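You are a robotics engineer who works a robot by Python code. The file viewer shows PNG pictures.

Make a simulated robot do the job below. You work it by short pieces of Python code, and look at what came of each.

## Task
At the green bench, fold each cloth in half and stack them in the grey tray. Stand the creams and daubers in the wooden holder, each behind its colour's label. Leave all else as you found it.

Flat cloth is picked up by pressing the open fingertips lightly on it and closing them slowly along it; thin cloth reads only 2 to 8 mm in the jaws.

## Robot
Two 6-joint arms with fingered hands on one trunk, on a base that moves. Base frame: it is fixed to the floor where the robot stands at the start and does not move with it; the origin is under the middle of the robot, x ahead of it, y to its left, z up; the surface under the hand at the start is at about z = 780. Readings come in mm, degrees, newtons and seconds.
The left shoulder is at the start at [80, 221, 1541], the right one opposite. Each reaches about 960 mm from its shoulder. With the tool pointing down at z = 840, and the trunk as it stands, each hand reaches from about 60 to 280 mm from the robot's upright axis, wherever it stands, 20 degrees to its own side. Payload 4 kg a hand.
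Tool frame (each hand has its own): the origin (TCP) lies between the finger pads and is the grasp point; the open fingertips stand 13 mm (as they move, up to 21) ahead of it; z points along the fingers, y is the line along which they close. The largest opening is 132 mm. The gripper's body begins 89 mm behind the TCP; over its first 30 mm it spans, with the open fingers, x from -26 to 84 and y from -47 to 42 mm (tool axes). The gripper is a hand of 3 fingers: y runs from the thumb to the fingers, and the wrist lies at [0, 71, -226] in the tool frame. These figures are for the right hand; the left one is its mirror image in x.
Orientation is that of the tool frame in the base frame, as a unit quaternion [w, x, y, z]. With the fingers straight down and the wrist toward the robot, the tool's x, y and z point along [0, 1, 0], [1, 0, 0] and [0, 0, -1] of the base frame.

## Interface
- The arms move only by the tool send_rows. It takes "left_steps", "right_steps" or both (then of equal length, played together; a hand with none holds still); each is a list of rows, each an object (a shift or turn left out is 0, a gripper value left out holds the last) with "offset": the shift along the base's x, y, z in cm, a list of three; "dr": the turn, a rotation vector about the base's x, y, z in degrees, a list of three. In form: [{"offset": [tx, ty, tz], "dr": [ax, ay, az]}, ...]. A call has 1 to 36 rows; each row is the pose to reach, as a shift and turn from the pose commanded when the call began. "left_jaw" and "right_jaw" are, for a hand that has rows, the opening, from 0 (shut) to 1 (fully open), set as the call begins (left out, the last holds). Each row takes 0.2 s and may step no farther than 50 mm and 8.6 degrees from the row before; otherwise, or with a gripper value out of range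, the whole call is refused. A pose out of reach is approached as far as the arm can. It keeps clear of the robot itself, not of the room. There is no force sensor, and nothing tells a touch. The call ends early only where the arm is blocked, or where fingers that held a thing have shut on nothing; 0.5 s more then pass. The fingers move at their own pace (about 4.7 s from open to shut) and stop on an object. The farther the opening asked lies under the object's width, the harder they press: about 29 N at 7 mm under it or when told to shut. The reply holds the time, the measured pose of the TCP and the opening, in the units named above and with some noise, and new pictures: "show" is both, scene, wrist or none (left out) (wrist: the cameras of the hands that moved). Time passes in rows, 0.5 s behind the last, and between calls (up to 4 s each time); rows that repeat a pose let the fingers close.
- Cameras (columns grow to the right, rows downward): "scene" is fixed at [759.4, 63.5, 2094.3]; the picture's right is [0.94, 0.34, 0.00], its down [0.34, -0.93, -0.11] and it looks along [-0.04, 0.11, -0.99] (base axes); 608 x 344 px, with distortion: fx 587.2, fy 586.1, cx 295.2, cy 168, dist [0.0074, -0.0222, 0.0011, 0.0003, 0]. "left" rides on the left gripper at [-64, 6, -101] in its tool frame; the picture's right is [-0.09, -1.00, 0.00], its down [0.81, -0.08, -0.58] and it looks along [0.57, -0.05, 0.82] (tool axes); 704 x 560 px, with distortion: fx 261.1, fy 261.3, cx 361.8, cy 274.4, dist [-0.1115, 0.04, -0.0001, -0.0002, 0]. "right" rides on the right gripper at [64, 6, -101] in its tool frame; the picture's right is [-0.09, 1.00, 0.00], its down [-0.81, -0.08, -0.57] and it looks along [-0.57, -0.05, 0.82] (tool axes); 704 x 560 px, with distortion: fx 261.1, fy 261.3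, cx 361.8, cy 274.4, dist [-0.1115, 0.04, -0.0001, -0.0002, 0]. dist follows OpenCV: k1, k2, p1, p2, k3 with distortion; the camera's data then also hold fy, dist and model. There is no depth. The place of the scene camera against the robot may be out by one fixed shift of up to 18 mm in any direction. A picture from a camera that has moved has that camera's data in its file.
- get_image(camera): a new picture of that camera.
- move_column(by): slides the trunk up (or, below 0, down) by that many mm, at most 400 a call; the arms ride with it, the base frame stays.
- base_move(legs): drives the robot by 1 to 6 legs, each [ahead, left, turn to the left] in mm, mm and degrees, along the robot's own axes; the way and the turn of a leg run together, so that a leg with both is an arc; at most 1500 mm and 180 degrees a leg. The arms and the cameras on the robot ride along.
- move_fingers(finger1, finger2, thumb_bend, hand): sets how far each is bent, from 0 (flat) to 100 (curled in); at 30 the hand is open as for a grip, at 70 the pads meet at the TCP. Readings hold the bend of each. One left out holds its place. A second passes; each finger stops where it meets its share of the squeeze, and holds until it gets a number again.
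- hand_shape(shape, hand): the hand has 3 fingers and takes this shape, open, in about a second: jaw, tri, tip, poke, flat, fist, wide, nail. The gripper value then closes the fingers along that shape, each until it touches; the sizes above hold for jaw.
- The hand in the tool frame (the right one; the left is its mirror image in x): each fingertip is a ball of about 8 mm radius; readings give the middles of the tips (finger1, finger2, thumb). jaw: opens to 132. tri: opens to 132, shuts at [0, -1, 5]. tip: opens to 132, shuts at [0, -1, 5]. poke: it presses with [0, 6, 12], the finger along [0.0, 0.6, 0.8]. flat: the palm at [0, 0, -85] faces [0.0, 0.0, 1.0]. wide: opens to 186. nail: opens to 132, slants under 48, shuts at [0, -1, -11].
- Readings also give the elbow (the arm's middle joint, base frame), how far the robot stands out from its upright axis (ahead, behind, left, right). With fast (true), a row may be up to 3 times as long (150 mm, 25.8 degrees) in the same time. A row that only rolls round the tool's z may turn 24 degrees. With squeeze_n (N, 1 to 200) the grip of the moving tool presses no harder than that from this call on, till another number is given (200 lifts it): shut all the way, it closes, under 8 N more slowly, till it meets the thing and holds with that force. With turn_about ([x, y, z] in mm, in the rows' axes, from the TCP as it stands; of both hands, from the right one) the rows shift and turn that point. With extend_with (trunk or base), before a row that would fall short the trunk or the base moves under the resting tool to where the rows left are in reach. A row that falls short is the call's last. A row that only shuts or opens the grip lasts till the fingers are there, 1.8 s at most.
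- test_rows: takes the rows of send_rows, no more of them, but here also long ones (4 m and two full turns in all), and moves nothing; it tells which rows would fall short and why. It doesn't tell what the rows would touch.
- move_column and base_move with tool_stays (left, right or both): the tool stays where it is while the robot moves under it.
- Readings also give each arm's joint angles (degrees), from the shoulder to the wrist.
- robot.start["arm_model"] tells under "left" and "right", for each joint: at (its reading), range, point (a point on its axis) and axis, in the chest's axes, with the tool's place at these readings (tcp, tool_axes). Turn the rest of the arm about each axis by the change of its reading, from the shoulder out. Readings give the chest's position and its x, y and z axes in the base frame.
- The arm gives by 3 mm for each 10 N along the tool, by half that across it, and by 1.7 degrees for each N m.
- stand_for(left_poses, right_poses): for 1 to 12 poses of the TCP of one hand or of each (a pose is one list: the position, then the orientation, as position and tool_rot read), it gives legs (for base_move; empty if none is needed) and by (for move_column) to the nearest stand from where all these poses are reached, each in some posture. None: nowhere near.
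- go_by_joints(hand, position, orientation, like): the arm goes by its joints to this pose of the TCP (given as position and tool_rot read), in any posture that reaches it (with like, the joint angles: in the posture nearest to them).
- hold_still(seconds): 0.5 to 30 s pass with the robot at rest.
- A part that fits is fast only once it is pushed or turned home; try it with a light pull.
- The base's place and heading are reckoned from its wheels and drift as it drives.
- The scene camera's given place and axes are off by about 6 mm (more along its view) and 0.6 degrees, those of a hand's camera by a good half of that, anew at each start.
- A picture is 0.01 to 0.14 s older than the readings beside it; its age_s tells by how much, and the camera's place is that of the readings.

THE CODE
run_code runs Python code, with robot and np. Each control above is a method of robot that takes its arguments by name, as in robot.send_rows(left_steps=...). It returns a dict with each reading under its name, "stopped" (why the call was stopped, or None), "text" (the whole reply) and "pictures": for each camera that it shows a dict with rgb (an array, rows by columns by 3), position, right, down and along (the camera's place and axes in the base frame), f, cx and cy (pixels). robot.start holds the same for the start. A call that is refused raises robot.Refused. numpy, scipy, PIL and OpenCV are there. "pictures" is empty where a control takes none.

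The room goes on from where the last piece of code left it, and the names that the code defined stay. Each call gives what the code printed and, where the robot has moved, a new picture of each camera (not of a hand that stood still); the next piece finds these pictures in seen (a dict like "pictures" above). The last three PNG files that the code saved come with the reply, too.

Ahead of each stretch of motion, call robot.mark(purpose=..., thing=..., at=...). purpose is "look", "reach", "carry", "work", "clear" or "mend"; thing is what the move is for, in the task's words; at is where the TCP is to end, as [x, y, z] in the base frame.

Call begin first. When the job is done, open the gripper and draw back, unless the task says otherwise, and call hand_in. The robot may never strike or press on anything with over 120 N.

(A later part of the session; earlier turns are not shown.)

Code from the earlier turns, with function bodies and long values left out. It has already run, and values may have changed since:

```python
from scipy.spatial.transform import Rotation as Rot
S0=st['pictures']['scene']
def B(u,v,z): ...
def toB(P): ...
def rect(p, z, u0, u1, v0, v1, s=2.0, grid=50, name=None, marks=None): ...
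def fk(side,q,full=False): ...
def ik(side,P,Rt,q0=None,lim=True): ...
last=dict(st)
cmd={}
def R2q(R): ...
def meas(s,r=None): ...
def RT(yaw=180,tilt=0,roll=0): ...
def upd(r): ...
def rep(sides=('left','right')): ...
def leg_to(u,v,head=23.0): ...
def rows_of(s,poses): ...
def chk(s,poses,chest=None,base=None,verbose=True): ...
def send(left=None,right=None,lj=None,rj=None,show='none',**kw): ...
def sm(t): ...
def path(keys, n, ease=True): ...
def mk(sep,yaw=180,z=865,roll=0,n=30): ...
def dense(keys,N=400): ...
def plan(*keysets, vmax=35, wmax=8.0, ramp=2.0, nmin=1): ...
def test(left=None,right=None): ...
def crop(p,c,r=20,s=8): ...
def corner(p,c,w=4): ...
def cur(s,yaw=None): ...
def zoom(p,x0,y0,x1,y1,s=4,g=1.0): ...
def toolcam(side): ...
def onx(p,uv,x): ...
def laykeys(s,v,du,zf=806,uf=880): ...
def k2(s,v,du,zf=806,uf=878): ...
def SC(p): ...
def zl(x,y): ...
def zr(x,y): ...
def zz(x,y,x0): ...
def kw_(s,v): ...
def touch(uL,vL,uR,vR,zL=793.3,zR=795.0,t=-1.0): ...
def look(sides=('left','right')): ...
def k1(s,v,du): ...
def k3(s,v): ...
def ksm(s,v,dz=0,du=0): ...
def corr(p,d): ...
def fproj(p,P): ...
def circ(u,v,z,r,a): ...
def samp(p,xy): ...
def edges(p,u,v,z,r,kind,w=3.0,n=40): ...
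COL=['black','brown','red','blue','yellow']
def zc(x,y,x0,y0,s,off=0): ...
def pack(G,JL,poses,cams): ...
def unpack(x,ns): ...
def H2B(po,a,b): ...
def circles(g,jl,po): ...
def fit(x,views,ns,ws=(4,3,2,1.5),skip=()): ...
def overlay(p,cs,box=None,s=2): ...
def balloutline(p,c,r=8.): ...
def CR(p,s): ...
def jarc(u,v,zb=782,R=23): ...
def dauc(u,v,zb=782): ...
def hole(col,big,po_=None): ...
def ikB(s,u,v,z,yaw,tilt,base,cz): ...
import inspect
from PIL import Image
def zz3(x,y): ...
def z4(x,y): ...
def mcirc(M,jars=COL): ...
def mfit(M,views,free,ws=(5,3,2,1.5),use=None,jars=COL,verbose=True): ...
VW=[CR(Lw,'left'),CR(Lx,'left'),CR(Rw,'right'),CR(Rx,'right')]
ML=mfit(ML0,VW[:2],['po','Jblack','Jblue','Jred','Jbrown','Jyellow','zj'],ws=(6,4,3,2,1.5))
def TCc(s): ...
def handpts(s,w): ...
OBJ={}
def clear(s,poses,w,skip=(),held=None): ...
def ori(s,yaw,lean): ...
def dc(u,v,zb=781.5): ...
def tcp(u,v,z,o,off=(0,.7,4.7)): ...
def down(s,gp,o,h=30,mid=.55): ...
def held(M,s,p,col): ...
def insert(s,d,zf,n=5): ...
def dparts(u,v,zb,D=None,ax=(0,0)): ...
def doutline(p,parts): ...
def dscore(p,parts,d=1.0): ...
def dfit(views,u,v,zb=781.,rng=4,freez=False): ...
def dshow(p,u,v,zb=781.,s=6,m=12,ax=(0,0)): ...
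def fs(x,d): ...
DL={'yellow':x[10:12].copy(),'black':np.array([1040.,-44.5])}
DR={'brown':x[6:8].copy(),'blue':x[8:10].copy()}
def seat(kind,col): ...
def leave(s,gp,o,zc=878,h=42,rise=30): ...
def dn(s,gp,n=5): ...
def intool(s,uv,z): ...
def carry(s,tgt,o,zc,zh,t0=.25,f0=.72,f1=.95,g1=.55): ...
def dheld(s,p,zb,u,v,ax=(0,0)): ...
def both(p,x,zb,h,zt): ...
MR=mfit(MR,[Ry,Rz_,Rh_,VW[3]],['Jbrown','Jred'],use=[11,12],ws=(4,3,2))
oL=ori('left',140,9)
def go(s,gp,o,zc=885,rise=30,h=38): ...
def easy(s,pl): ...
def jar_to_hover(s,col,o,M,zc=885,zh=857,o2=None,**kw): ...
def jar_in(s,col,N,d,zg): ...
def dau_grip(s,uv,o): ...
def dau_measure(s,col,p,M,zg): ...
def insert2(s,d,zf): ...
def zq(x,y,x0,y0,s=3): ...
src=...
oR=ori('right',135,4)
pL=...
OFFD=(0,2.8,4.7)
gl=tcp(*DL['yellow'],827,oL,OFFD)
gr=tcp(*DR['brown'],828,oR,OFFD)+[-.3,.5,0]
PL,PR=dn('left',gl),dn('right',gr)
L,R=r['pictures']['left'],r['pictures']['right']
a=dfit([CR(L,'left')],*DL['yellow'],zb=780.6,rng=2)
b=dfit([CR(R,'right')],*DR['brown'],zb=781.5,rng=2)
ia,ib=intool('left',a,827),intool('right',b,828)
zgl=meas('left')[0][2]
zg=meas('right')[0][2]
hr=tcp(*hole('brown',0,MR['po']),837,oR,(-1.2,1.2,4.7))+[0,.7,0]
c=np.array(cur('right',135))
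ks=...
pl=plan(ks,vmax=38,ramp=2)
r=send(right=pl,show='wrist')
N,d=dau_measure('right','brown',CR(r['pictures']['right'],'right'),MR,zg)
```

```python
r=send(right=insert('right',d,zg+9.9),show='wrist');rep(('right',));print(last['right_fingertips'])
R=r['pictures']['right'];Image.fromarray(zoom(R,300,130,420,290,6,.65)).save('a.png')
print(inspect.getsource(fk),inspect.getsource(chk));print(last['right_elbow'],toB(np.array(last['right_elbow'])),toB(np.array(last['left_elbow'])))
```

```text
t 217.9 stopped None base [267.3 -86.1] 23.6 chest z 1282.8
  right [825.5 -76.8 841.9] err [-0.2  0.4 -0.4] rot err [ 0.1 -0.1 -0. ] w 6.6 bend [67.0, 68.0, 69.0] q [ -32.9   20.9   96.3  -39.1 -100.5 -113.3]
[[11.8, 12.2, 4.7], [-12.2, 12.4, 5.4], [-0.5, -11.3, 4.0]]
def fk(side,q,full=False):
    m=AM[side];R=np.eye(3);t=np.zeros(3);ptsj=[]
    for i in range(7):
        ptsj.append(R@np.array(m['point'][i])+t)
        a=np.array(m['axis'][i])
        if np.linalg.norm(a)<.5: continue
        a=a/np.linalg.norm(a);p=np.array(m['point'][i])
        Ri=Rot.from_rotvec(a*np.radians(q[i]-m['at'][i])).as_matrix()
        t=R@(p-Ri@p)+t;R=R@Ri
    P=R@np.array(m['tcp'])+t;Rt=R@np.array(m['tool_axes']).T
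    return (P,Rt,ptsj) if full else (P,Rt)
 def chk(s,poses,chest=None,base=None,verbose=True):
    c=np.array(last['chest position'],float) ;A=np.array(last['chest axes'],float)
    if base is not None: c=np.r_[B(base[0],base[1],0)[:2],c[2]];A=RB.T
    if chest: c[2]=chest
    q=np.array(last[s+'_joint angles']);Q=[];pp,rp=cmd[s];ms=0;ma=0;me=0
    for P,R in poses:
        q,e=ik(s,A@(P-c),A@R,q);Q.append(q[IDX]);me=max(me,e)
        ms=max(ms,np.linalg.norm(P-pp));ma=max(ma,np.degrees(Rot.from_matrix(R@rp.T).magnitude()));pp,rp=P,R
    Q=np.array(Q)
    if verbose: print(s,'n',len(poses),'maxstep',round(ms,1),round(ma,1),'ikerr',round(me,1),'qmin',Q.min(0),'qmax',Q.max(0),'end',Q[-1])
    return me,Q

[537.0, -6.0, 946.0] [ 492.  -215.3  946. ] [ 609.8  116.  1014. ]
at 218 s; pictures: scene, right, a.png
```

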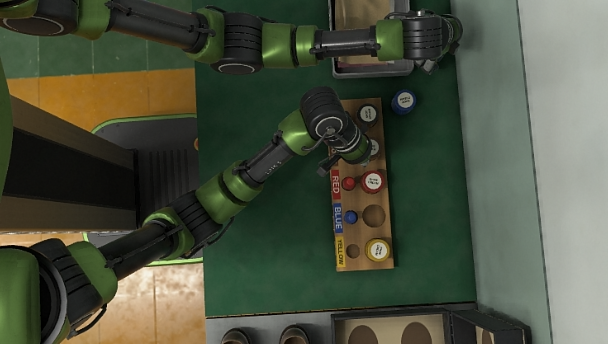

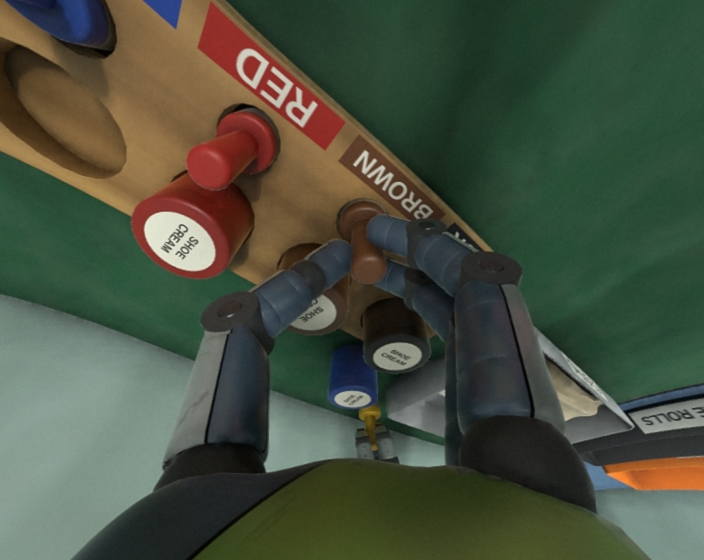

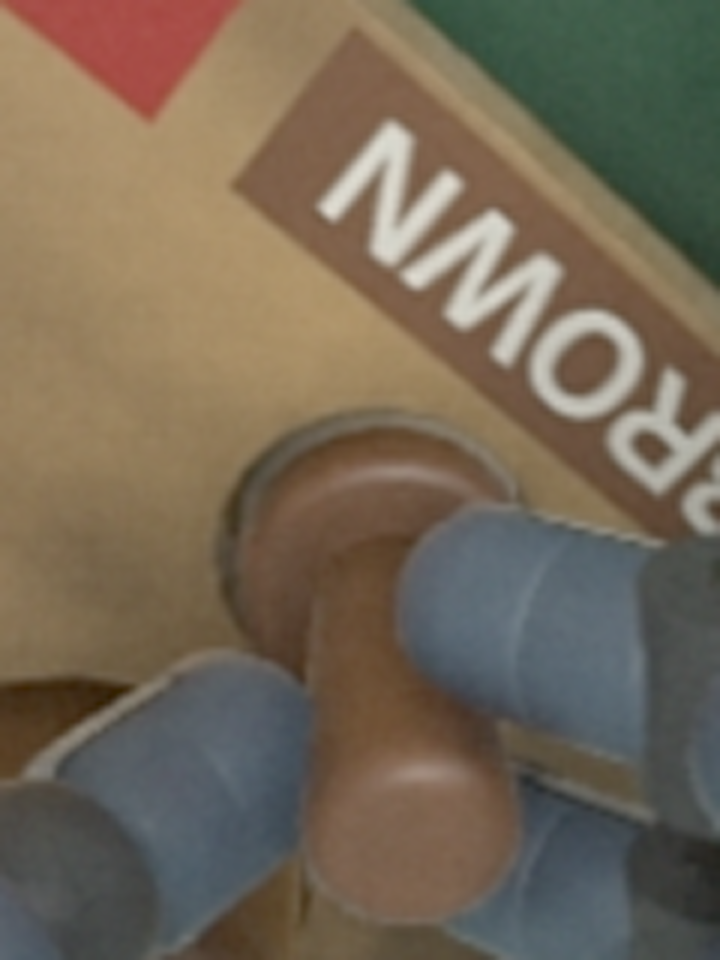

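```python
seat('D','brown')
def armpts(s,poses):
    c=np.array(last['chest position'],float);A=np.array(last['chest axes'],float);q=np.array(last[s+'_joint angles']);o=[]
    for P,R_ in poses:
        q,e=ik(s,A@(P-c),A@R_,q);T,Rt,J=fk(s,q,True);J=[J[1],J[3],J[5],J[6],T];X=np.vstack([np.linspace(a,b,12) for a,b in zip(J[:-1],J[1:])])
        o.append(X@A+c)
    return o
def armdist(PL,PR):
    A_,B_=armpts('left',PL),armpts('right',PR)
    print('arm axis distance',[int(np.linalg.norm(a[:,None]-b[None],axis=2).min()) for a,b in zip(A_,B_)],'lowest elbow',min(a[11,2] for a in A_+B_).round())
hl=tcp(*hole('yellow',0,ML['po']),836,oL,(0,1.8,4.7))
cl=np.array(cur('left',-140));cr=np.array(cur('right',135))
kl=[(0,*cl),(.17,cl[0]-2,cl[1]-3,880,*oL),(.33,cl[0]-38,cl[1]-62,905,*oL),(.73,hl[0]+26,hl[1]+70,917,*oL),(.88,hl[0]+1,hl[1]+6,898,*oL),(1,hl[0],hl[1],866,*oL)]
oE=ori('right',135,14)
kr=[(0,*cr),(.1,cr[0]-1,cr[1]-1,874,*oR),(.25,cr[0]-34,cr[1]-66,898,*oR),(.6,722,-340,930,*ori('right',135,11)),(.88,690,-440,945,*oE),(1,690,-440,945,*oE)]
PL,PR=plan(kl,kr,vmax=42,ramp=2)
PL=[(cmd['left'][0]+[0,0,z],cmd['left'][1]) for z in (.3,1)]+PL;PR=easy('right',PR)
chk('left',PL);chk('right',PR);clear('left',PL,6,skip=('Dyellow',),held=(14,51));clear('right',PR[2:],30);armdist(PL,PR);print(test(PL,PR))
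print([toB(p[0]).round() for p in PL]);print([toB(p[0]).round() for p in PR])
```

```text
left n 18 maxstep 41.0 0.0 ikerr 0.0 qmin [ -48.3   33.2   63.3  -40.3 -101.4 -133.5] qmax [ -4.1  40.4  88.4 -22.1 -68.5 -97.8] end [-48.3  38.4  70.8 -40.  -96.7 -97.8]
right n 18 maxstep 41.0 1.4 ikerr 0.0 qmin [ -32.6    0.8   95.2  -39.7 -108.  -156.1] qmax [  25.6   23.   142.6   -3.1 -100.3 -113.3] end [  25.6    1.6  142.6   -3.1 -102.4 -156.1]
left clear {'tray': 11, 'held-Jyellow': 14, 'held-Dblue': 15, 'wall': 19, 'Jyellow': 22}
right clear {'Dbrown': 6, 'Jbrown': 10, 'Dred': 30, 'Jred': 30, 'Dblack': 32}
arm axis distance [147, 148, 149, 156, 188, 208, 225, 241, 248, 248, 242, 232, 218, 209, 201, 183, 168, 166] lowest elbow 908.0
True
[array([1030.,  113.,  832.]), array([1030.,  113.,  833.]), array([1030.,  112.,  841.]), array([1029.,  111.,  871.]), array([1026.,  105.,  886.]), array([1010.,   79.,  899.]), array([990.,  47., 905.]), array([971.,  12., 909.]), array([951., -24., 911.]), array([931., -60., 913.]), array([912., -96., 914.]), array([ 893., -132.,  915.]), array([ 874., -169.,  916.]), array([ 857., -206.,  917.]), array([ 841., -243.,  915.]), array([ 826., -280.,  903.]), array([ 824., -291.,  876.]), array([ 824., -292.,  866.])]
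[array([826., -77., 843.]), array([826., -77., 844.]), array([826., -77., 853.]), array([822., -82., 880.]), array([ 804., -117.,  892.]), array([ 787., -153.,  900.]), array([ 773., -191.,  908.]), array([ 759., -228.,  914.]), array([ 748., -260.,  919.]), array([ 739., -288.,  923.]), array([ 731., -314.,  926.]), array([ 723., -337.,  930.]), array([ 715., -360.,  933.]), array([ 707., -387.,  937.]), array([ 697., -417.,  942.]), array([ 691., -438.,  945.]), array([ 690., -440.,  945.]), array([ 690., -440.,  945.])]
at 218 s; pictures: scene
```

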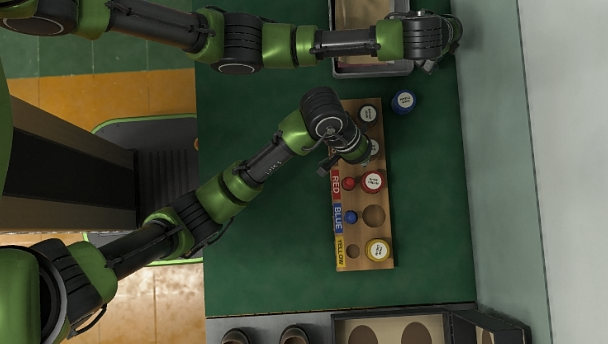

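```python
oE=ori('right',135,12)
kr=[(0,*cr),(.1,cr[0]-1,cr[1]-1,874,*oR),(.25,cr[0]-28,cr[1]-66,898,*oR),(.62,742,-350,928,*ori('right',135,10)),(1,715,-465,940,*oE)]
PL,PR=plan(kl,kr,vmax=42,ramp=2)
PL=[(cmd['left'][0]+[0,0,z],cmd['left'][1]) for z in (.3,1)]+PL;PR=easy('right',PR)
chk('left',PL);chk('right',PR);clear('left',PL,6,skip=('Dyellow',),held=(14,51));clear('right',PR[3:],50);armdist(PL,PR)
if test(PL,PR):
    robot.mark(purpose='carry',thing='yellow dauber (left hand); the right hand lets go of the brown dauber and draws back',at=[float(x) for x in B(hl[0],hl[1],841)])
    r=send(PL,PR,rj=60/132,show='wrist');rep();print(last['left_fingertips'])
    N,d=dau_measure('left','yellow',CR(r['pictures']['left'],'left'),ML,zgl)
```

```text
left n 18 maxstep 40.9 0.0 ikerr 0.0 qmin [ -48.3   33.2   63.3  -40.3 -101.4 -133.5] qmax [ -4.1  40.4  88.4 -22.1 -68.5 -97.8] end [-48.3  38.4  70.8 -40.  -96.7 -97.8]
right n 18 maxstep 40.8 1.1 ikerr 0.0 qmin [ -32.6    4.2   95.2  -39.6 -107.4 -158.2] qmax [  26.6   23.   137.3   -3.8 -100.3 -113.3] end [  26.6    5.8  136.4   -3.8 -101.  -158.2]
left clear {'tray': 11, 'held-Jyellow': 14, 'held-Dblue': 15, 'wall': 19, 'Jyellow': 22}
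right clear {'Dbrown': 25, 'Dred': 30, 'Jbrown': 34, 'Jred': 37, 'Dblack': 43}
arm axis distance [147, 148, 149, 156, 188, 207, 223, 236, 240, 238, 230, 217, 198, 180, 165, 153, 169, 173] lowest elbow 912.0
t 224.1 stopped None base [267.3 -86.1] 23.6 chest z 1282.8
  left [ 824.2 -291.5  865.3] err [ 0.6  0.2 -0.7] rot err [-0.1 -0.  -0. ] w 4.5 bend [68.0, 70.0, 68.0] q [-48.4  37.8  71.9 -40.  -97.  -98. ]
  right [ 715.1 -464.6  939.8] err [ 0.1  0.4 -0.2] rot err [ 0.  -0.2 -0.2] w 59.1 bend [52.0, 52.0, 52.0] q [  26.6    5.4  137.2   -3.7 -101.1 -158.1]
[[-12.1, 11.6, 6.2], [11.4, 7.7, 5.2], [-0.3, -11.7, 3.7]]
obs [(0, 4, 16), (0, 6, 35), (0, 9, 21)] med 0.27
{'po': array([ 875.5, -147.8,   -0.5])}
left foot [ 826.4 -294.2] top-foot [-4.5 -0.3] score 2.36
hole [ 823.6 -294.5] corr [-2.3 -0.3]
at 224 s; pictures: scene, right, left, a.png
```

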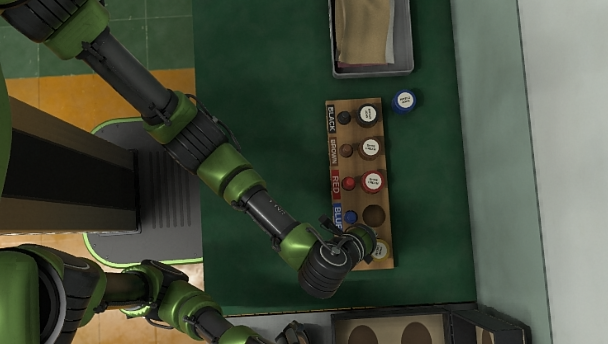

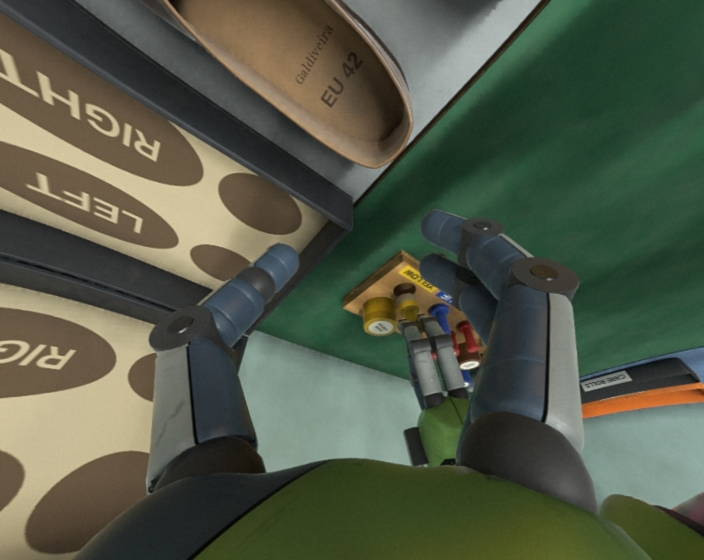

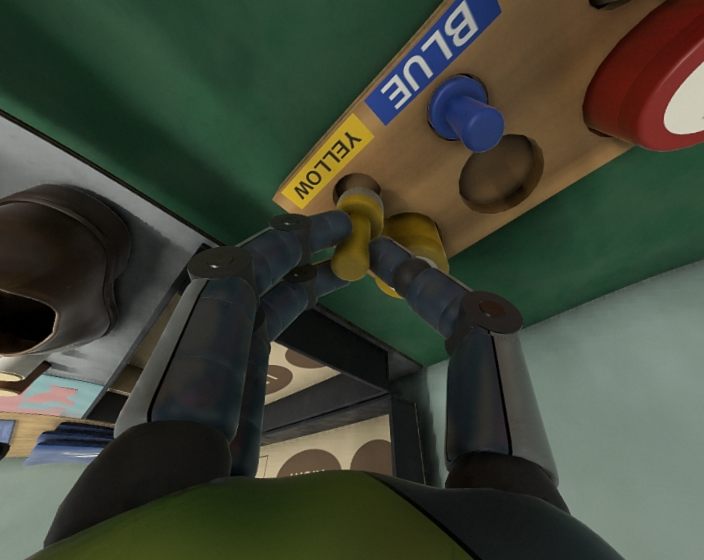

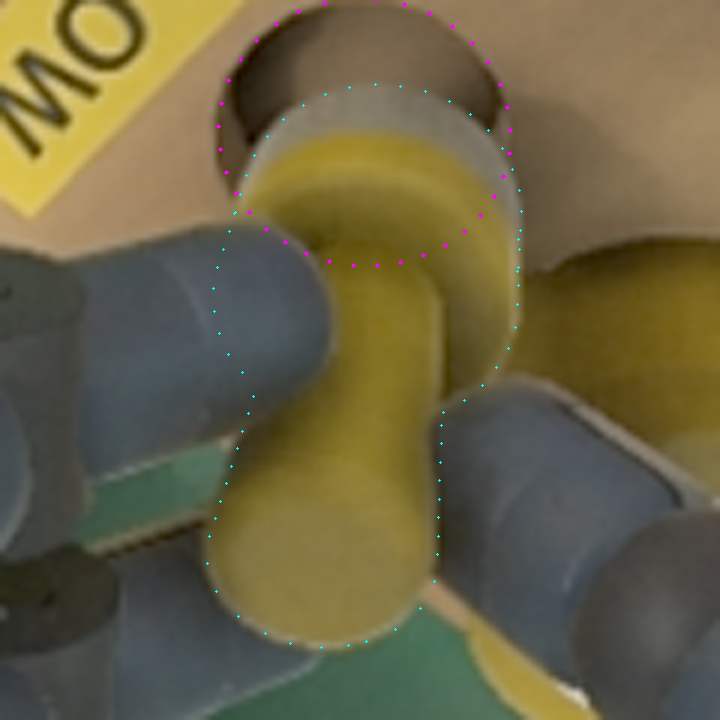

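```python
P0_,R0b=cmd['left'];Pm=meas('left')[0];foot=B(826.4,-294.2,780.6+Pm[2]-zgl);arm=Pm-foot
zf=780.6+9.9
pl=[]
for a,f in ((.7,.08),(1,.25),(1,.5),(1,.77),(1,.95),(1,1)):
    Rr=Rot.from_rotvec(B(0,1,0)*np.radians(3.2*a)).as_matrix()
    ft=foot+B(-2.7*a,-.3*a,(zf-foot[2])*f)
    pl.append((ft+Rr@arm+(P0_-Pm)*[1,1,.5],Rr@R0b))
print([toB(p[0]).round(1) for p in pl],toB(Rr@B(-4.5,-.3,60)))
r=send(left=pl,show='wrist');rep(('left',));print(last['left_fingertips'])
L=r['pictures']['left'];Image.fromarray(zoom(L,300,130,420,290,6,.65)).save('a.png')
```

```text
[array([ 823.7, -291.9,  863.7]), array([ 823.8, -292. ,  859.6]), array([ 823.8, -292. ,  853.5]), array([ 823.8, -292. ,  846.9]), array([ 823.8, -292. ,  842.5]), array([ 823.8, -292. ,  841.3])] [-1.1 -0.3 60.2]
t 225.6 stopped None base [267.3 -86.1] 23.6 chest z 1282.8
  left [ 824.3 -291.9  841. ] err [ 0.5  0.1 -0.3] rot err [-0.2  0.1  0. ] w 4.5 bend [68.0, 70.0, 68.0] q [-47.5  38.7  66.9 -37.2 -95.5 -96.8]
[[-12.1, 11.6, 6.2], [11.4, 7.7, 5.2], [-0.3, -11.7, 3.7]]
at 226 s; pictures: scene, left, a.png
```

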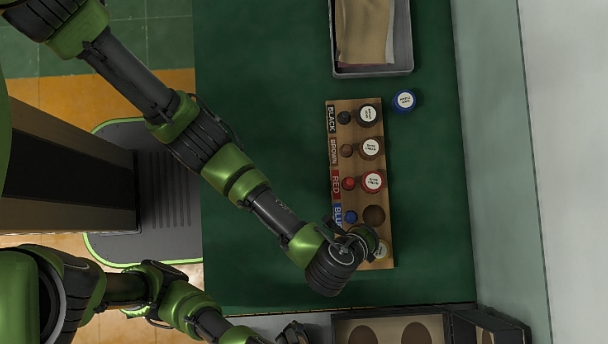

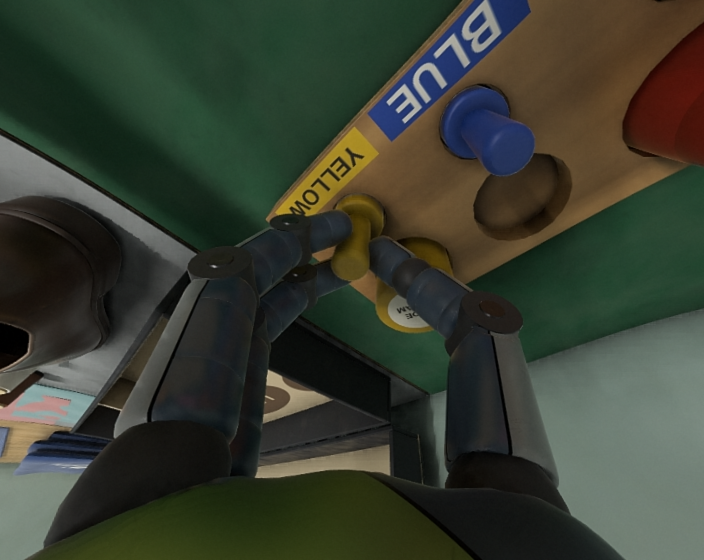

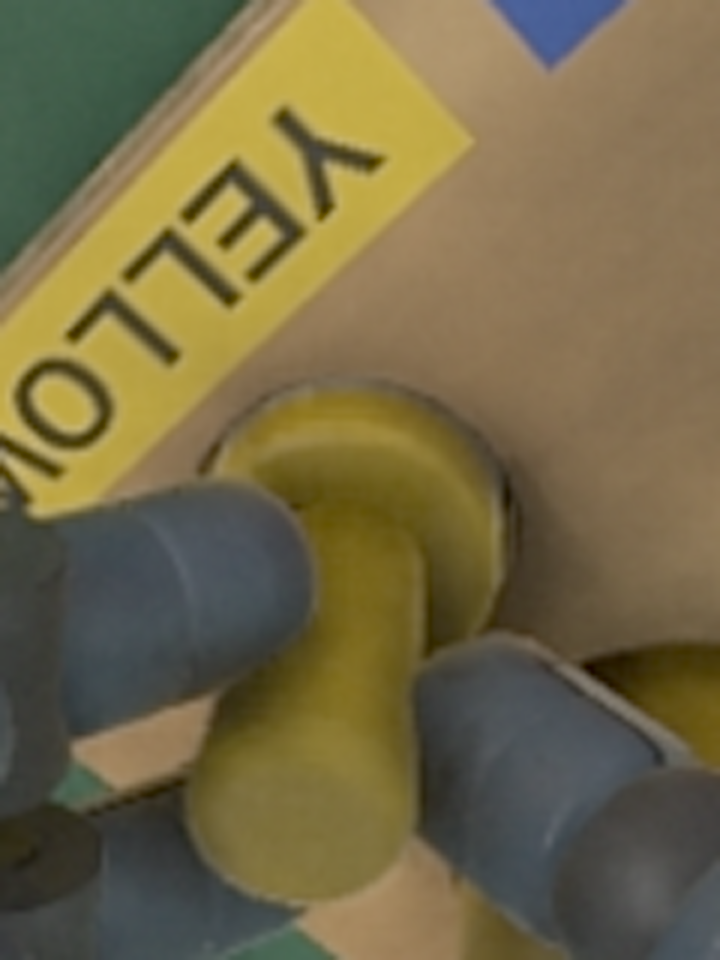

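```python
seat('D','yellow');ML['po']=N['po']
ML=mfit(ML,[pL,VW[1]],['Jblue'],use=[13],ws=(4,3,2))
oL=ori('left',132,5);gl=tcp(*ML['Jblue'],818.5,oL)
hl=tcp(*hole('blue',1,ML['po']),827.5,oL)
clear('left',[(B(*gl),RT(*oL))],60);clear('left',[(B(*hl),RT(*oL))],55)
pl=easy('left',plan(go('left',gl,oL,zc=890,rise=33,h=42),vmax=38,ramp=2))
chk('left',pl);clear('left',pl[2:4],24);clear('left',pl[4:],60);print([toB(p[0]).round() for p in pl])
if test(left=pl):
    robot.mark(purpose='reach',thing='blue cream',at=[float(x) for x in B(*gl)])
    r=send(left=pl,lj=60/132,show='wrist');rep(('left',))
    L=r['pictures']['left'];b=mfit(ML,[CR(L,'left')],['Jblue','zj'],use=[13]);print(intool('left',b['Jblue'],818.5))
```

```text
obs [(0, 13, 40), (1, 13, 40)] med 0.25
{'Jblue': array([960. ,  27.3])}
left clear {'holder': 7, 'Jblack': 7, 'Jblue': 7, 'tray': 28, 'Jbrown': 49}
left clear {'Jyellow': 9, 'Dblue': 9, 'holder': 13, 'Jred': 17, 'Dyellow': 23}
left n 16 maxstep 35.1 0.9 ikerr 0.0 qmin [ -47.3   32.3   66.1  -37.5  -99.8 -121. ] qmax [-14.9  39.9  83.1 -32.7 -82.9 -96.9] end [ -14.9   32.3   74.2  -32.8  -82.9 -118.5]
left clear {'Dyellow': 5, 'Jyellow': 8, 'holder': 32, 'Dblue': 37, 'Dred': 85}
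left clear {'holder': 7, 'Jblack': 7, 'Jblue': 7, 'Dyellow': 22, 'Dblue': 25}
[array([ 824., -292.,  842.]), array([ 824., -292.,  843.]), array([ 824., -292.,  850.]), array([ 826., -288.,  876.]), array([ 839., -256.,  883.]), array([ 853., -224.,  886.]), array([ 866., -192.,  888.]), array([ 880., -160.,  890.]), array([ 894., -127.,  890.]), array([908., -95., 888.]), array([921., -63., 885.]), array([935., -31., 881.]), array([949.,   1., 875.]), array([959.,  26., 858.]), array([960.,  28., 832.]), array([960.,  28., 823.])]
t 230.5 stopped None base [267.3 -86.1] 23.6 chest z 1282.8
  left [960.7  28.7 823. ] err [ 0.6  0.6 -0.2] rot err [ 0. -0. -0.] w 59.8 bend [52.0, 52.0, 52.0] q [ -15.1   31.8   75.5  -33.   -83.5 -118.6]
obs [(0, 13, 16)] med 0.02
{'Jblue': array([960.3,  27. ]), 'zj': array([829.7])}
[0.5 1.5 4.6]
at 231 s; pictures: scene, left
```

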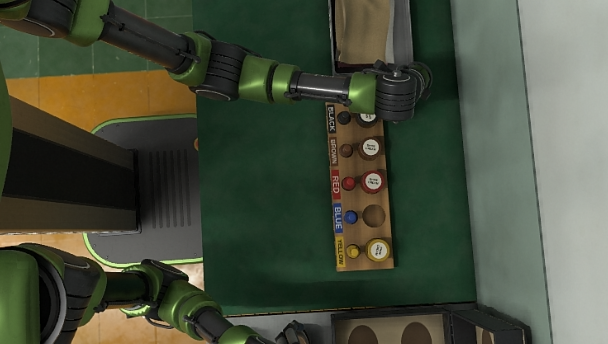

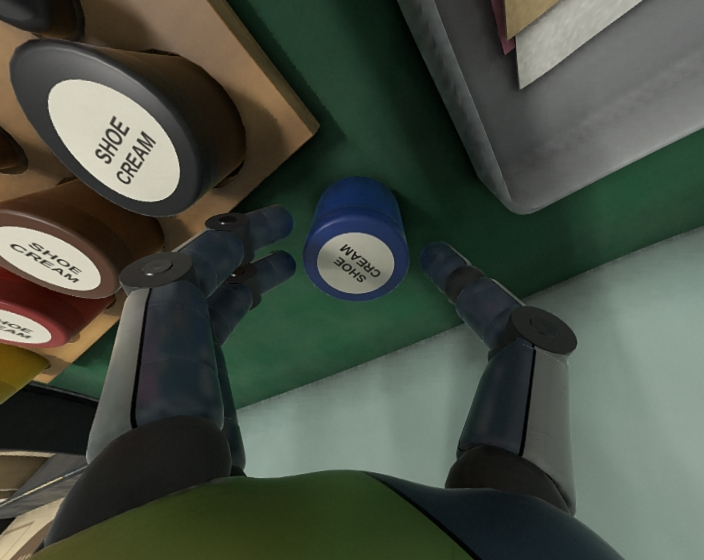

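```python
kw=dict(zc=897,zh=856,f0=.7,f1=.96,g1=.8)
pl=plan(carry('left',tcp(*hole('blue',1,ML['po']),0,oL),oL,897,856,f0=.7,f1=.96,g1=.8),vmax=34,ramp=2);clear('left',pl,42,skip=('Jblue',),held=(23,42.5));print([toB(p[0]).round() for p in pl])
N,d,zg=jar_to_hover('left','blue',oL,ML,**kw)
```

```text
left clear {'Dblue': 9, 'held-Jred': 11, 'Jblack': 14, 'held-Dblue': 15, 'held-Jbrown': 15}
[array([960.,  28., 832.]), array([959.,  26., 857.]), array([954.,   9., 882.]), array([943., -22., 891.]), array([932., -53., 896.]), array([921., -85., 897.]), array([ 910., -117.,  896.]), array([ 900., -149.,  895.]), array([ 889., -181.,  893.]), array([ 878., -212.,  888.]), array([ 875., -220.,  864.]), array([ 875., -221.,  856.])]
w 41.3 [[-11.3, 29.2, 4.7], [11.4, 28.4, 4.6], [0.2, -29.7, 4.5]]
left n 12 maxstep 33.7 0.0 ikerr 0.0 qmin [ -40.4   32.6   66.   -40.4 -100.6 -121.5] qmax [-15.   40.9  81.3 -32.8 -84.1 -98.7] end [-40.4  40.3  66.  -40.1 -97.4 -98.7]
left clear {'Dblue': 9, 'held-Jred': 11, 'Jblack': 14, 'held-Dblue': 15, 'held-Jbrown': 15}
t 235.1 stopped None base [267.3 -86.1] 23.6 chest z 1282.8
  left [ 875.3 -220.8  855.3] err [ 0.2 -0.2 -0.7] rot err [-0.2  0.   0.1] w 40.9 bend [58.0, 58.0, 57.0] q [-40.6  39.7  67.1 -40.1 -97.9 -98.7]
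obs [(0, 5, 14), (0, 6, 14), (0, 9, 21), (0, 10, 21)] med 0.16
{'po': array([ 875.3, -148. ,   -0.5]), 'Jblue': array([ 874.4, -222.8]), 'zj': array([862.2])}
hole [ 874.7 -221.6] corr [0.4 1.3] zg 823.2
at 235 s; pictures: scene, left, a.png
```

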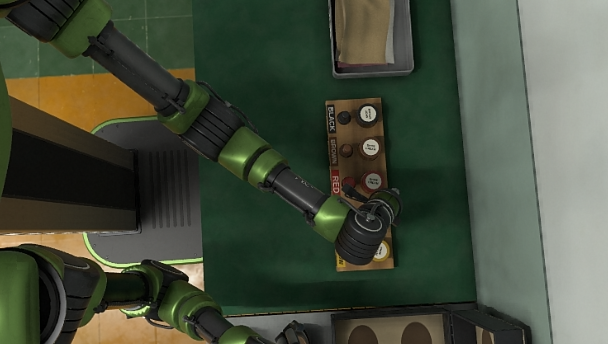

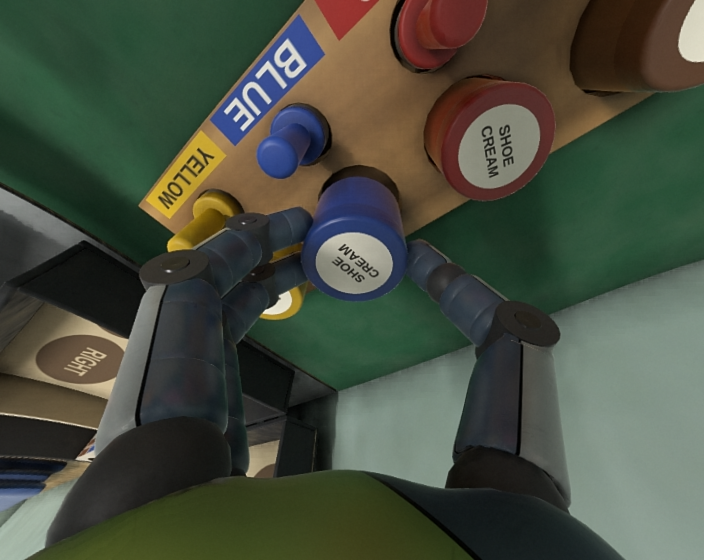

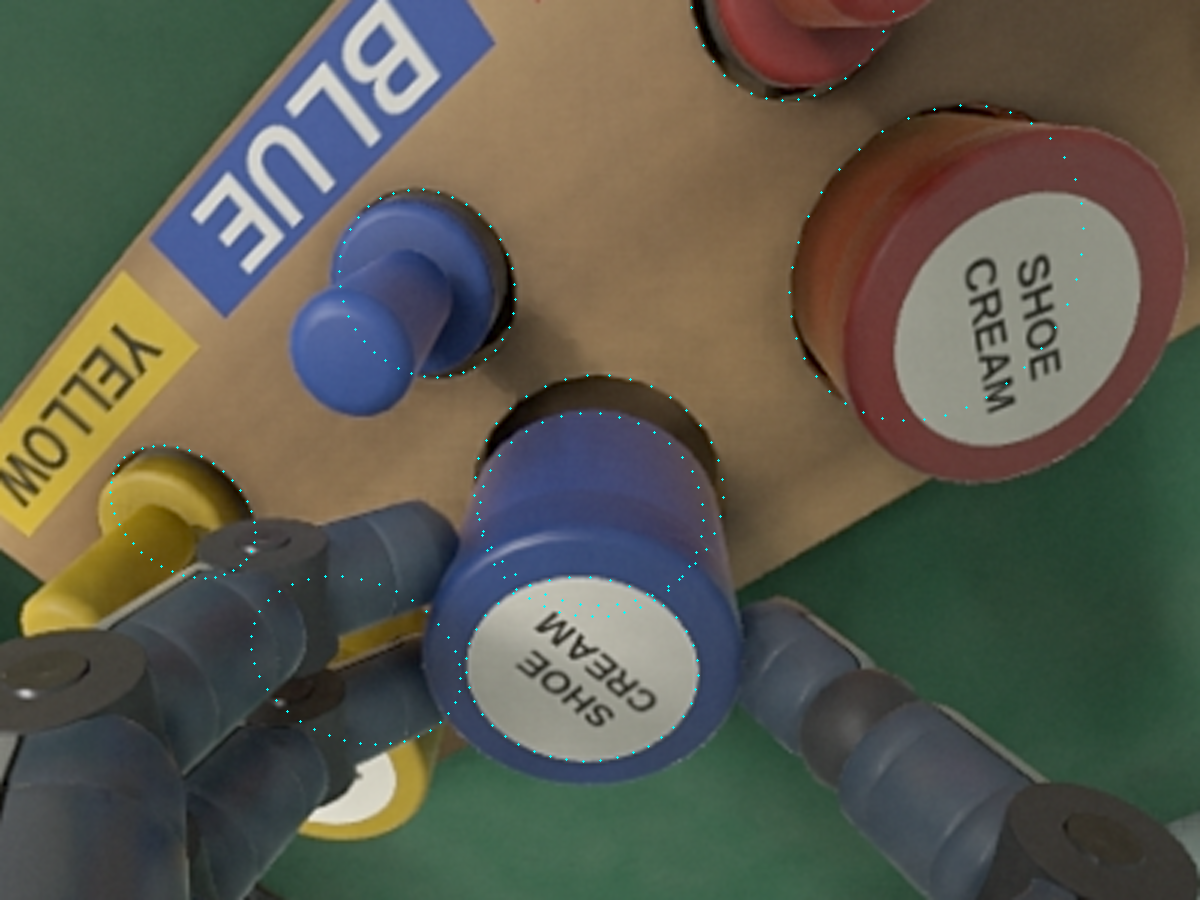

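```python
if jar_in('left','blue',N,d*.8,zg):
    c=np.array(cur('left',-132));oE=ori('left',138,10)
    ks=[(0,*c),(.13,c[0],c[1]+1,868,*c[3:]),(.25,c[0]-14,c[1]+45,897,*c[3:]),(1,745,215,950,*oE)]
    pl=[cmd['left']]+plan(ks,vmax=42,ramp=2)
    chk('left',pl);clear('left',pl,55);print([toB(p[0]).round() for p in pl])
    if test(left=pl):
        robot.mark(purpose='clear',thing='blue cream and wooden holder',at=[float(x) for x in pl[-1][0]])
        r=send(left=pl,lj=55/132,show='both');rep()
        L=r['pictures']['left'];S=r['pictures']['scene']
        Image.fromarray(zoom(S,300,0,480,300,4,.75)).save('a.png')
        rect(CR(L,'left'),792,790,1010,60,420,3,grid=20,name='Lr.png');
```

```text
t 236.5 stopped None base [267.3 -86.1] 23.6 chest z 1282.8
  left [ 875.7 -219.2  832.8] err [ 0.2  0.3 -0.2] rot err [-0.2  0.   0.1] w 40.9 bend [58.0, 58.0, 57.0] q [-40.4  39.   64.8 -39.9 -95.4 -96.8]
{'Jblue': array([ 875. , -221.2]), 'zj': array([839.6])}
hole [ 874.7 -221.6]
left n 15 maxstep 41.9 1.1 ikerr 0.0 qmin [ -40.2    8.8   63.5  -40.8 -109.1 -153. ] qmax [ 11.1  40.2 134.9 -12.8 -94.8 -96.7] end [  11.1    8.8  134.9  -12.8 -104.1 -153. ]
left clear {'Jblue': 4, 'Dblue': 8, 'Jyellow': 9, 'holder': 14, 'Jred': 16}
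[array([ 875., -220.,  833.]), array([ 875., -219.,  843.]), array([ 875., -216.,  874.]), array([ 864., -181.,  895.]), array([ 852., -143.,  906.]), array([ 840., -104.,  916.]), array([828., -65., 925.]), array([816., -25., 932.]), array([804.,  15., 938.]), array([792.,  54., 942.]), array([780.,  94., 946.]), array([768., 135., 948.]), array([757., 175., 950.]), array([748., 205., 950.]), array([745., 215., 950.])]
t 241.6 stopped None base [267.3 -86.1] 23.6 chest z 1282.8
  left [745.3 214.9 949.7] err [ 0.3 -0.1 -0.3] rot err [0.  0.1 0.2] w 54.9 bend [53.0, 54.0, 53.0] q [  10.6    8.5  135.7  -13.3 -104.5 -152.9]
  right [ 714.9 -463.7  939.5] err [-0.1  1.3 -0.5] rot err [ 0.  -0.2 -0.2] w 59.1 bend [52.0, 52.0, 52.0] q [  26.7    5.3  137.1   -3.7 -100.9 -158.1]
at 242 s; pictures: scene, left, a.png, Lr.png
```

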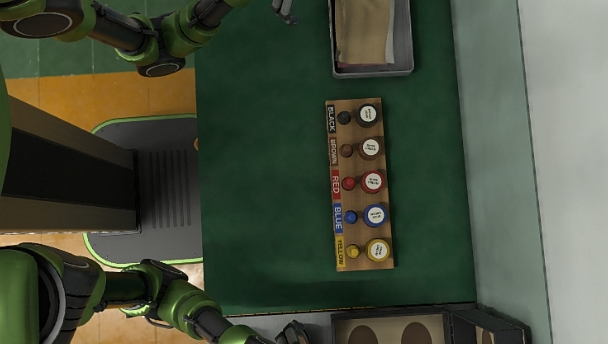

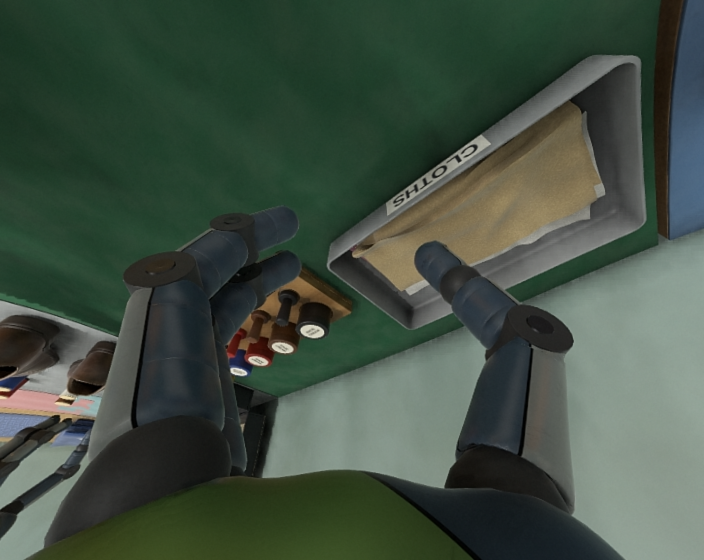

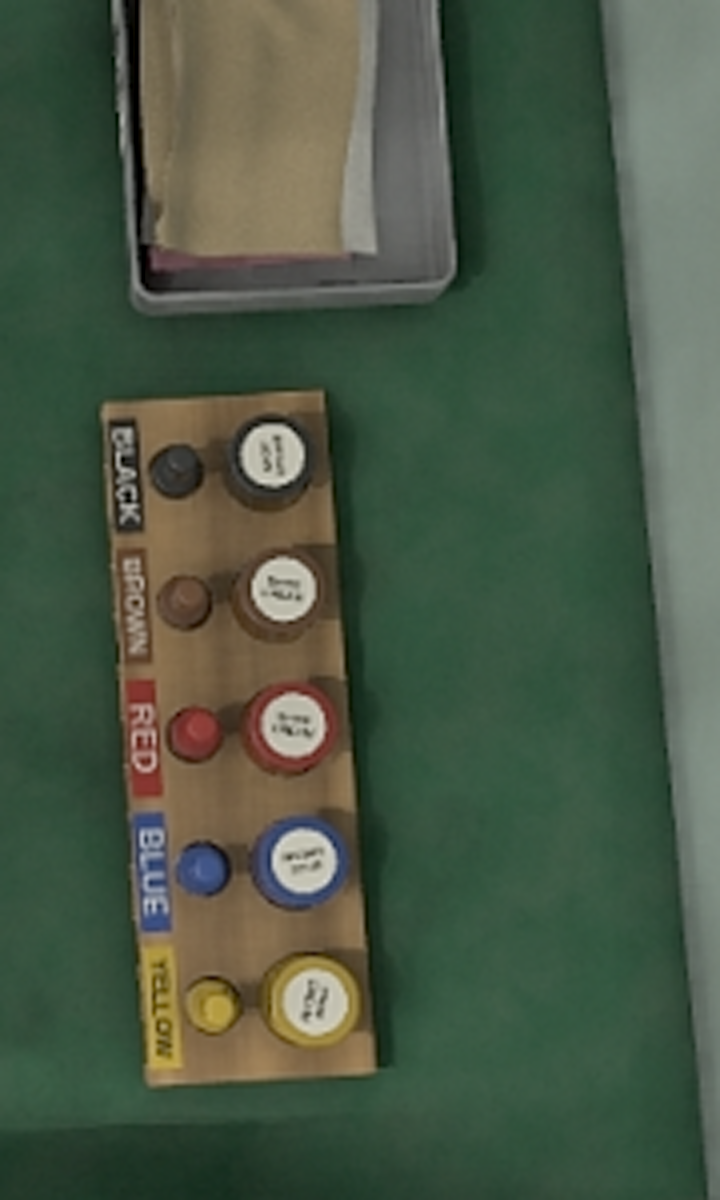

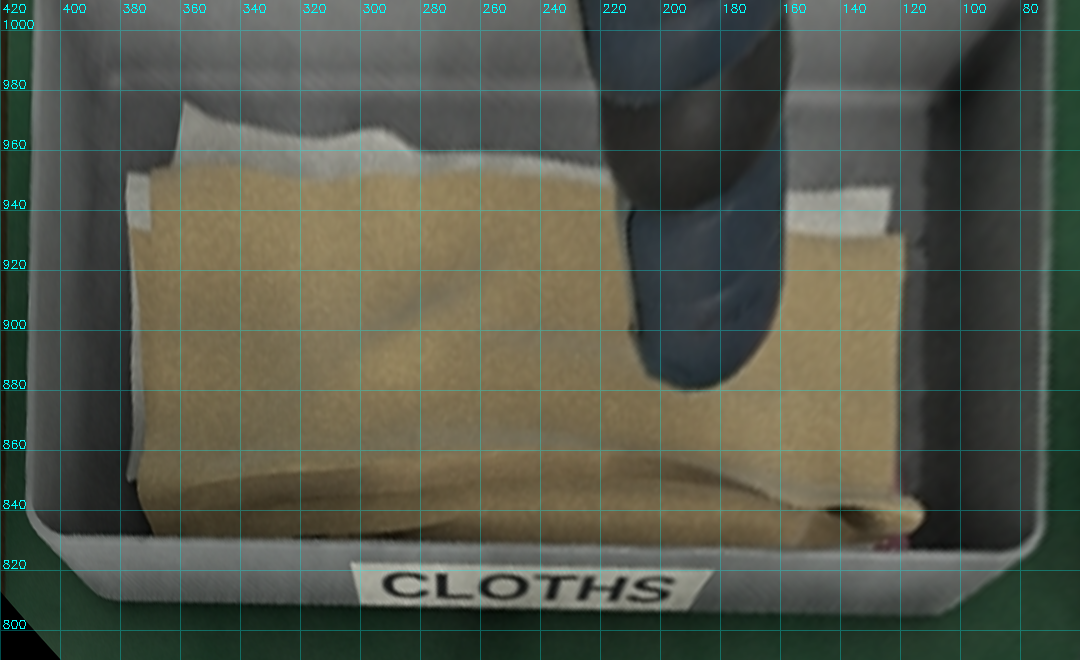

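```python
L,R=look();S=robot.get_image(camera='scene')['pictures']['scene']
Lf_,Rf_=CR(L,'left'),CR(R,'right')
def ov(p,M,box,s):
    cs=[]
    for c in COL: cs+=[(*hole(c,1,M['po']),839.3,17.1),(*hole(c,0,M['po']),850,7)]
    return overlay(p,cs,box,s)
Image.fromarray(np.hstack([ov(Lf_,ML,(215,260,365,390),5),ov(Rf_,MR,(335,245,485,375),5)])).save('a.png')
Image.fromarray(np.vstack([zoom(S0,0,0,608,344,1.8,.8),zoom(S,0,0,608,344,1.8,.8)])).save('b.png')
Image.fromarray(zoom(L,320,40,660,340,3.5,.7)).save('c.png')
```

```text
at 242 s; pictures: a.png, b.png, c.png
```

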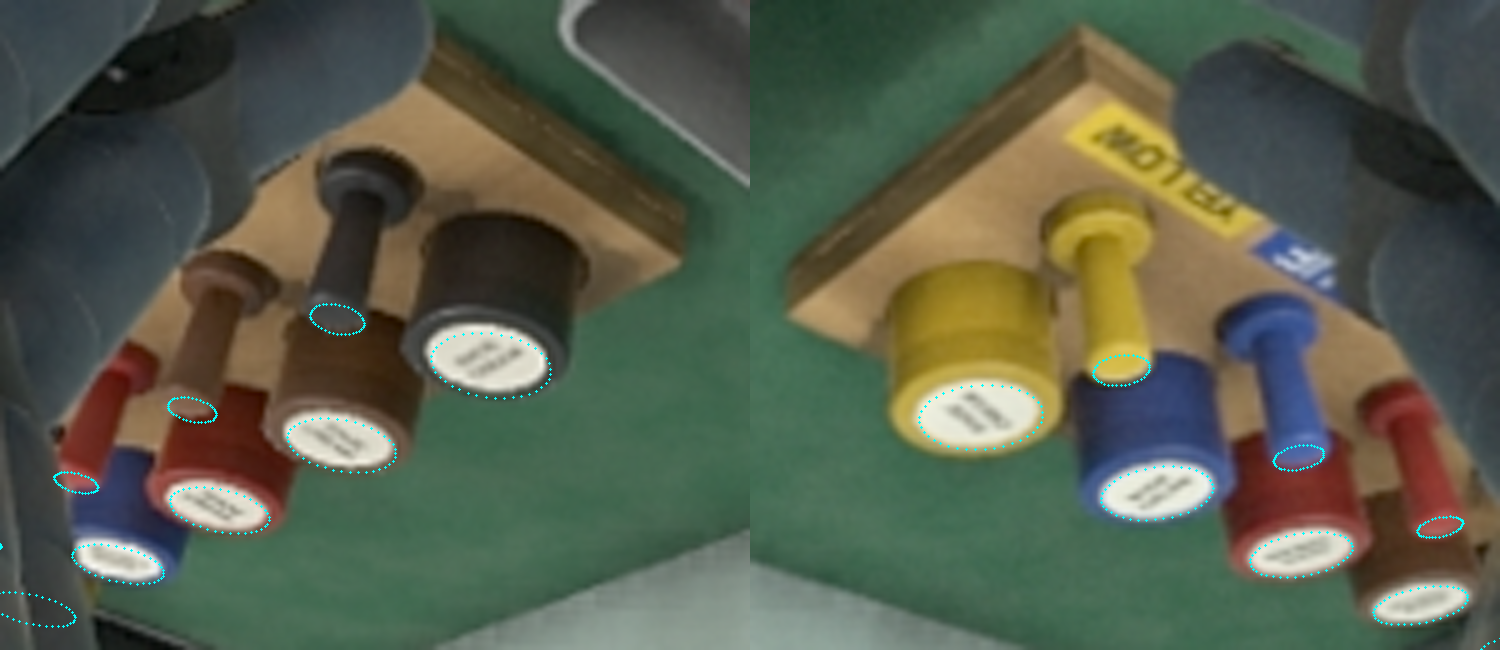

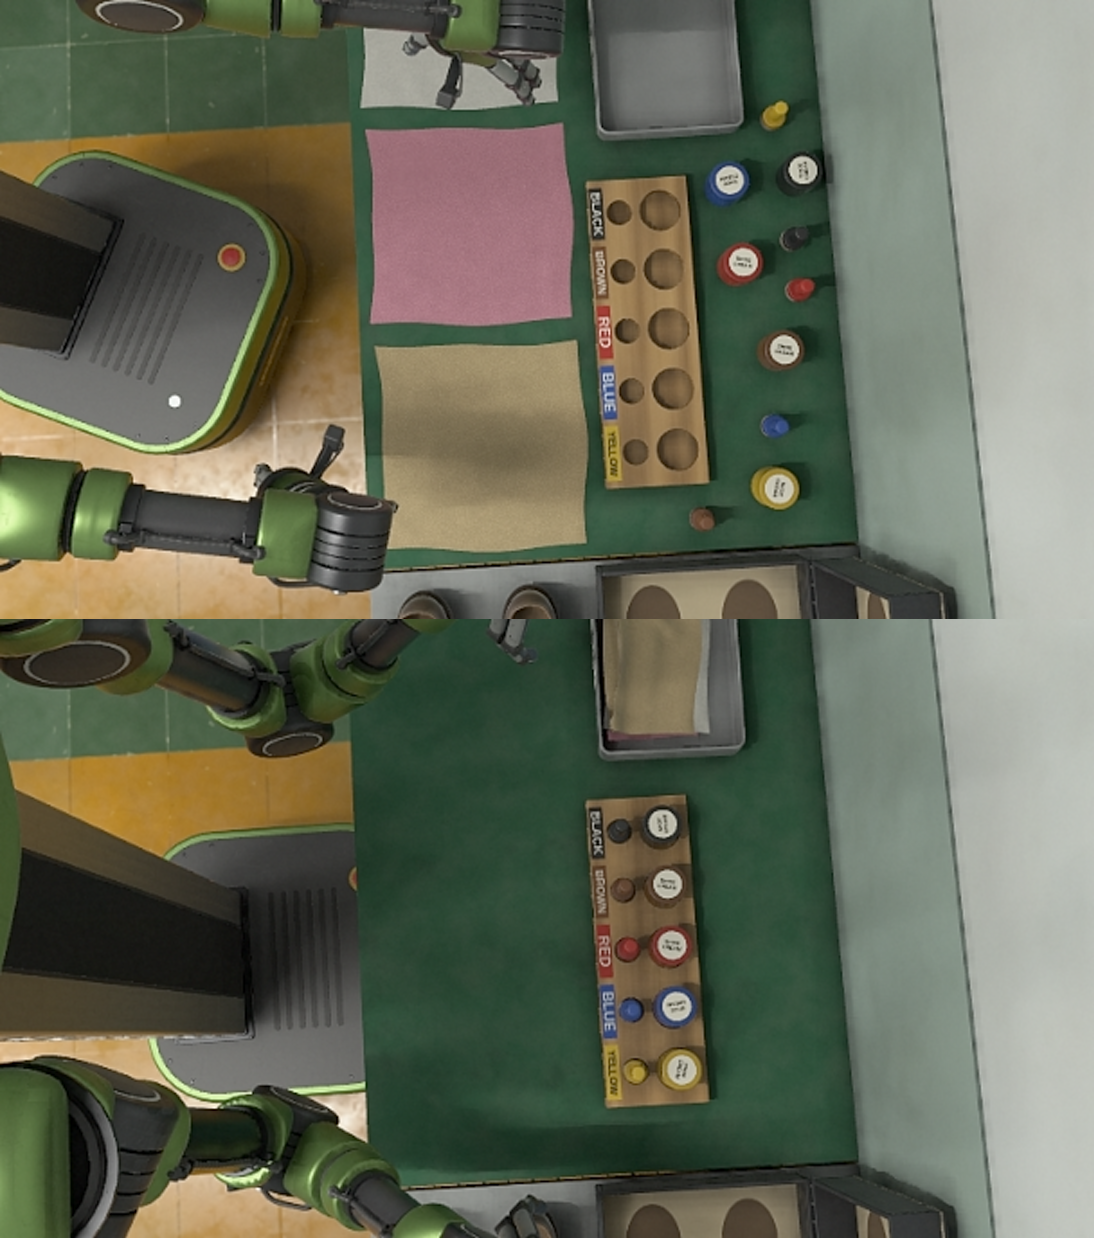

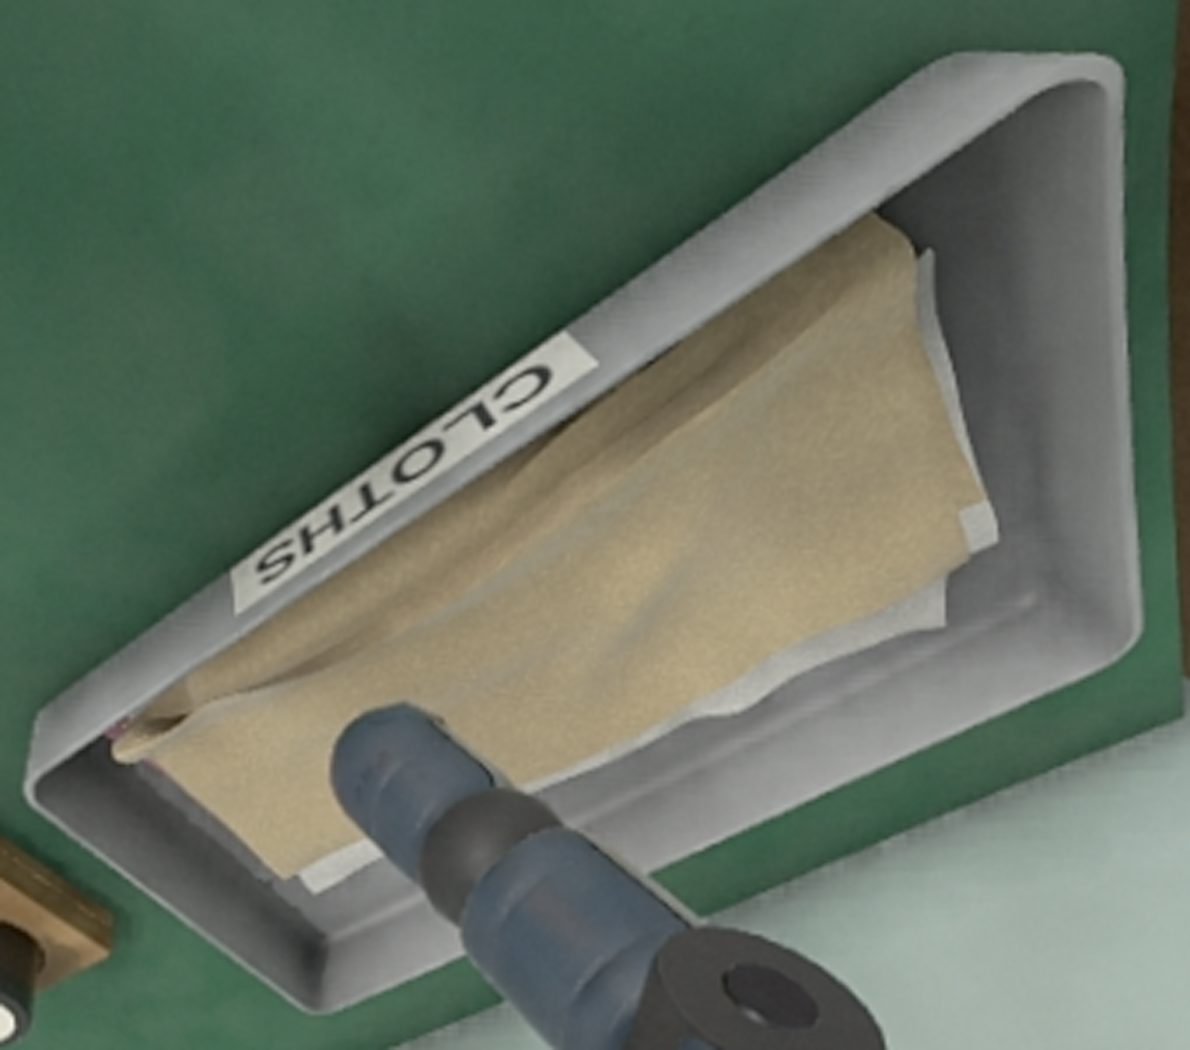

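Request:
hand_in()

```text
Handed in.
```

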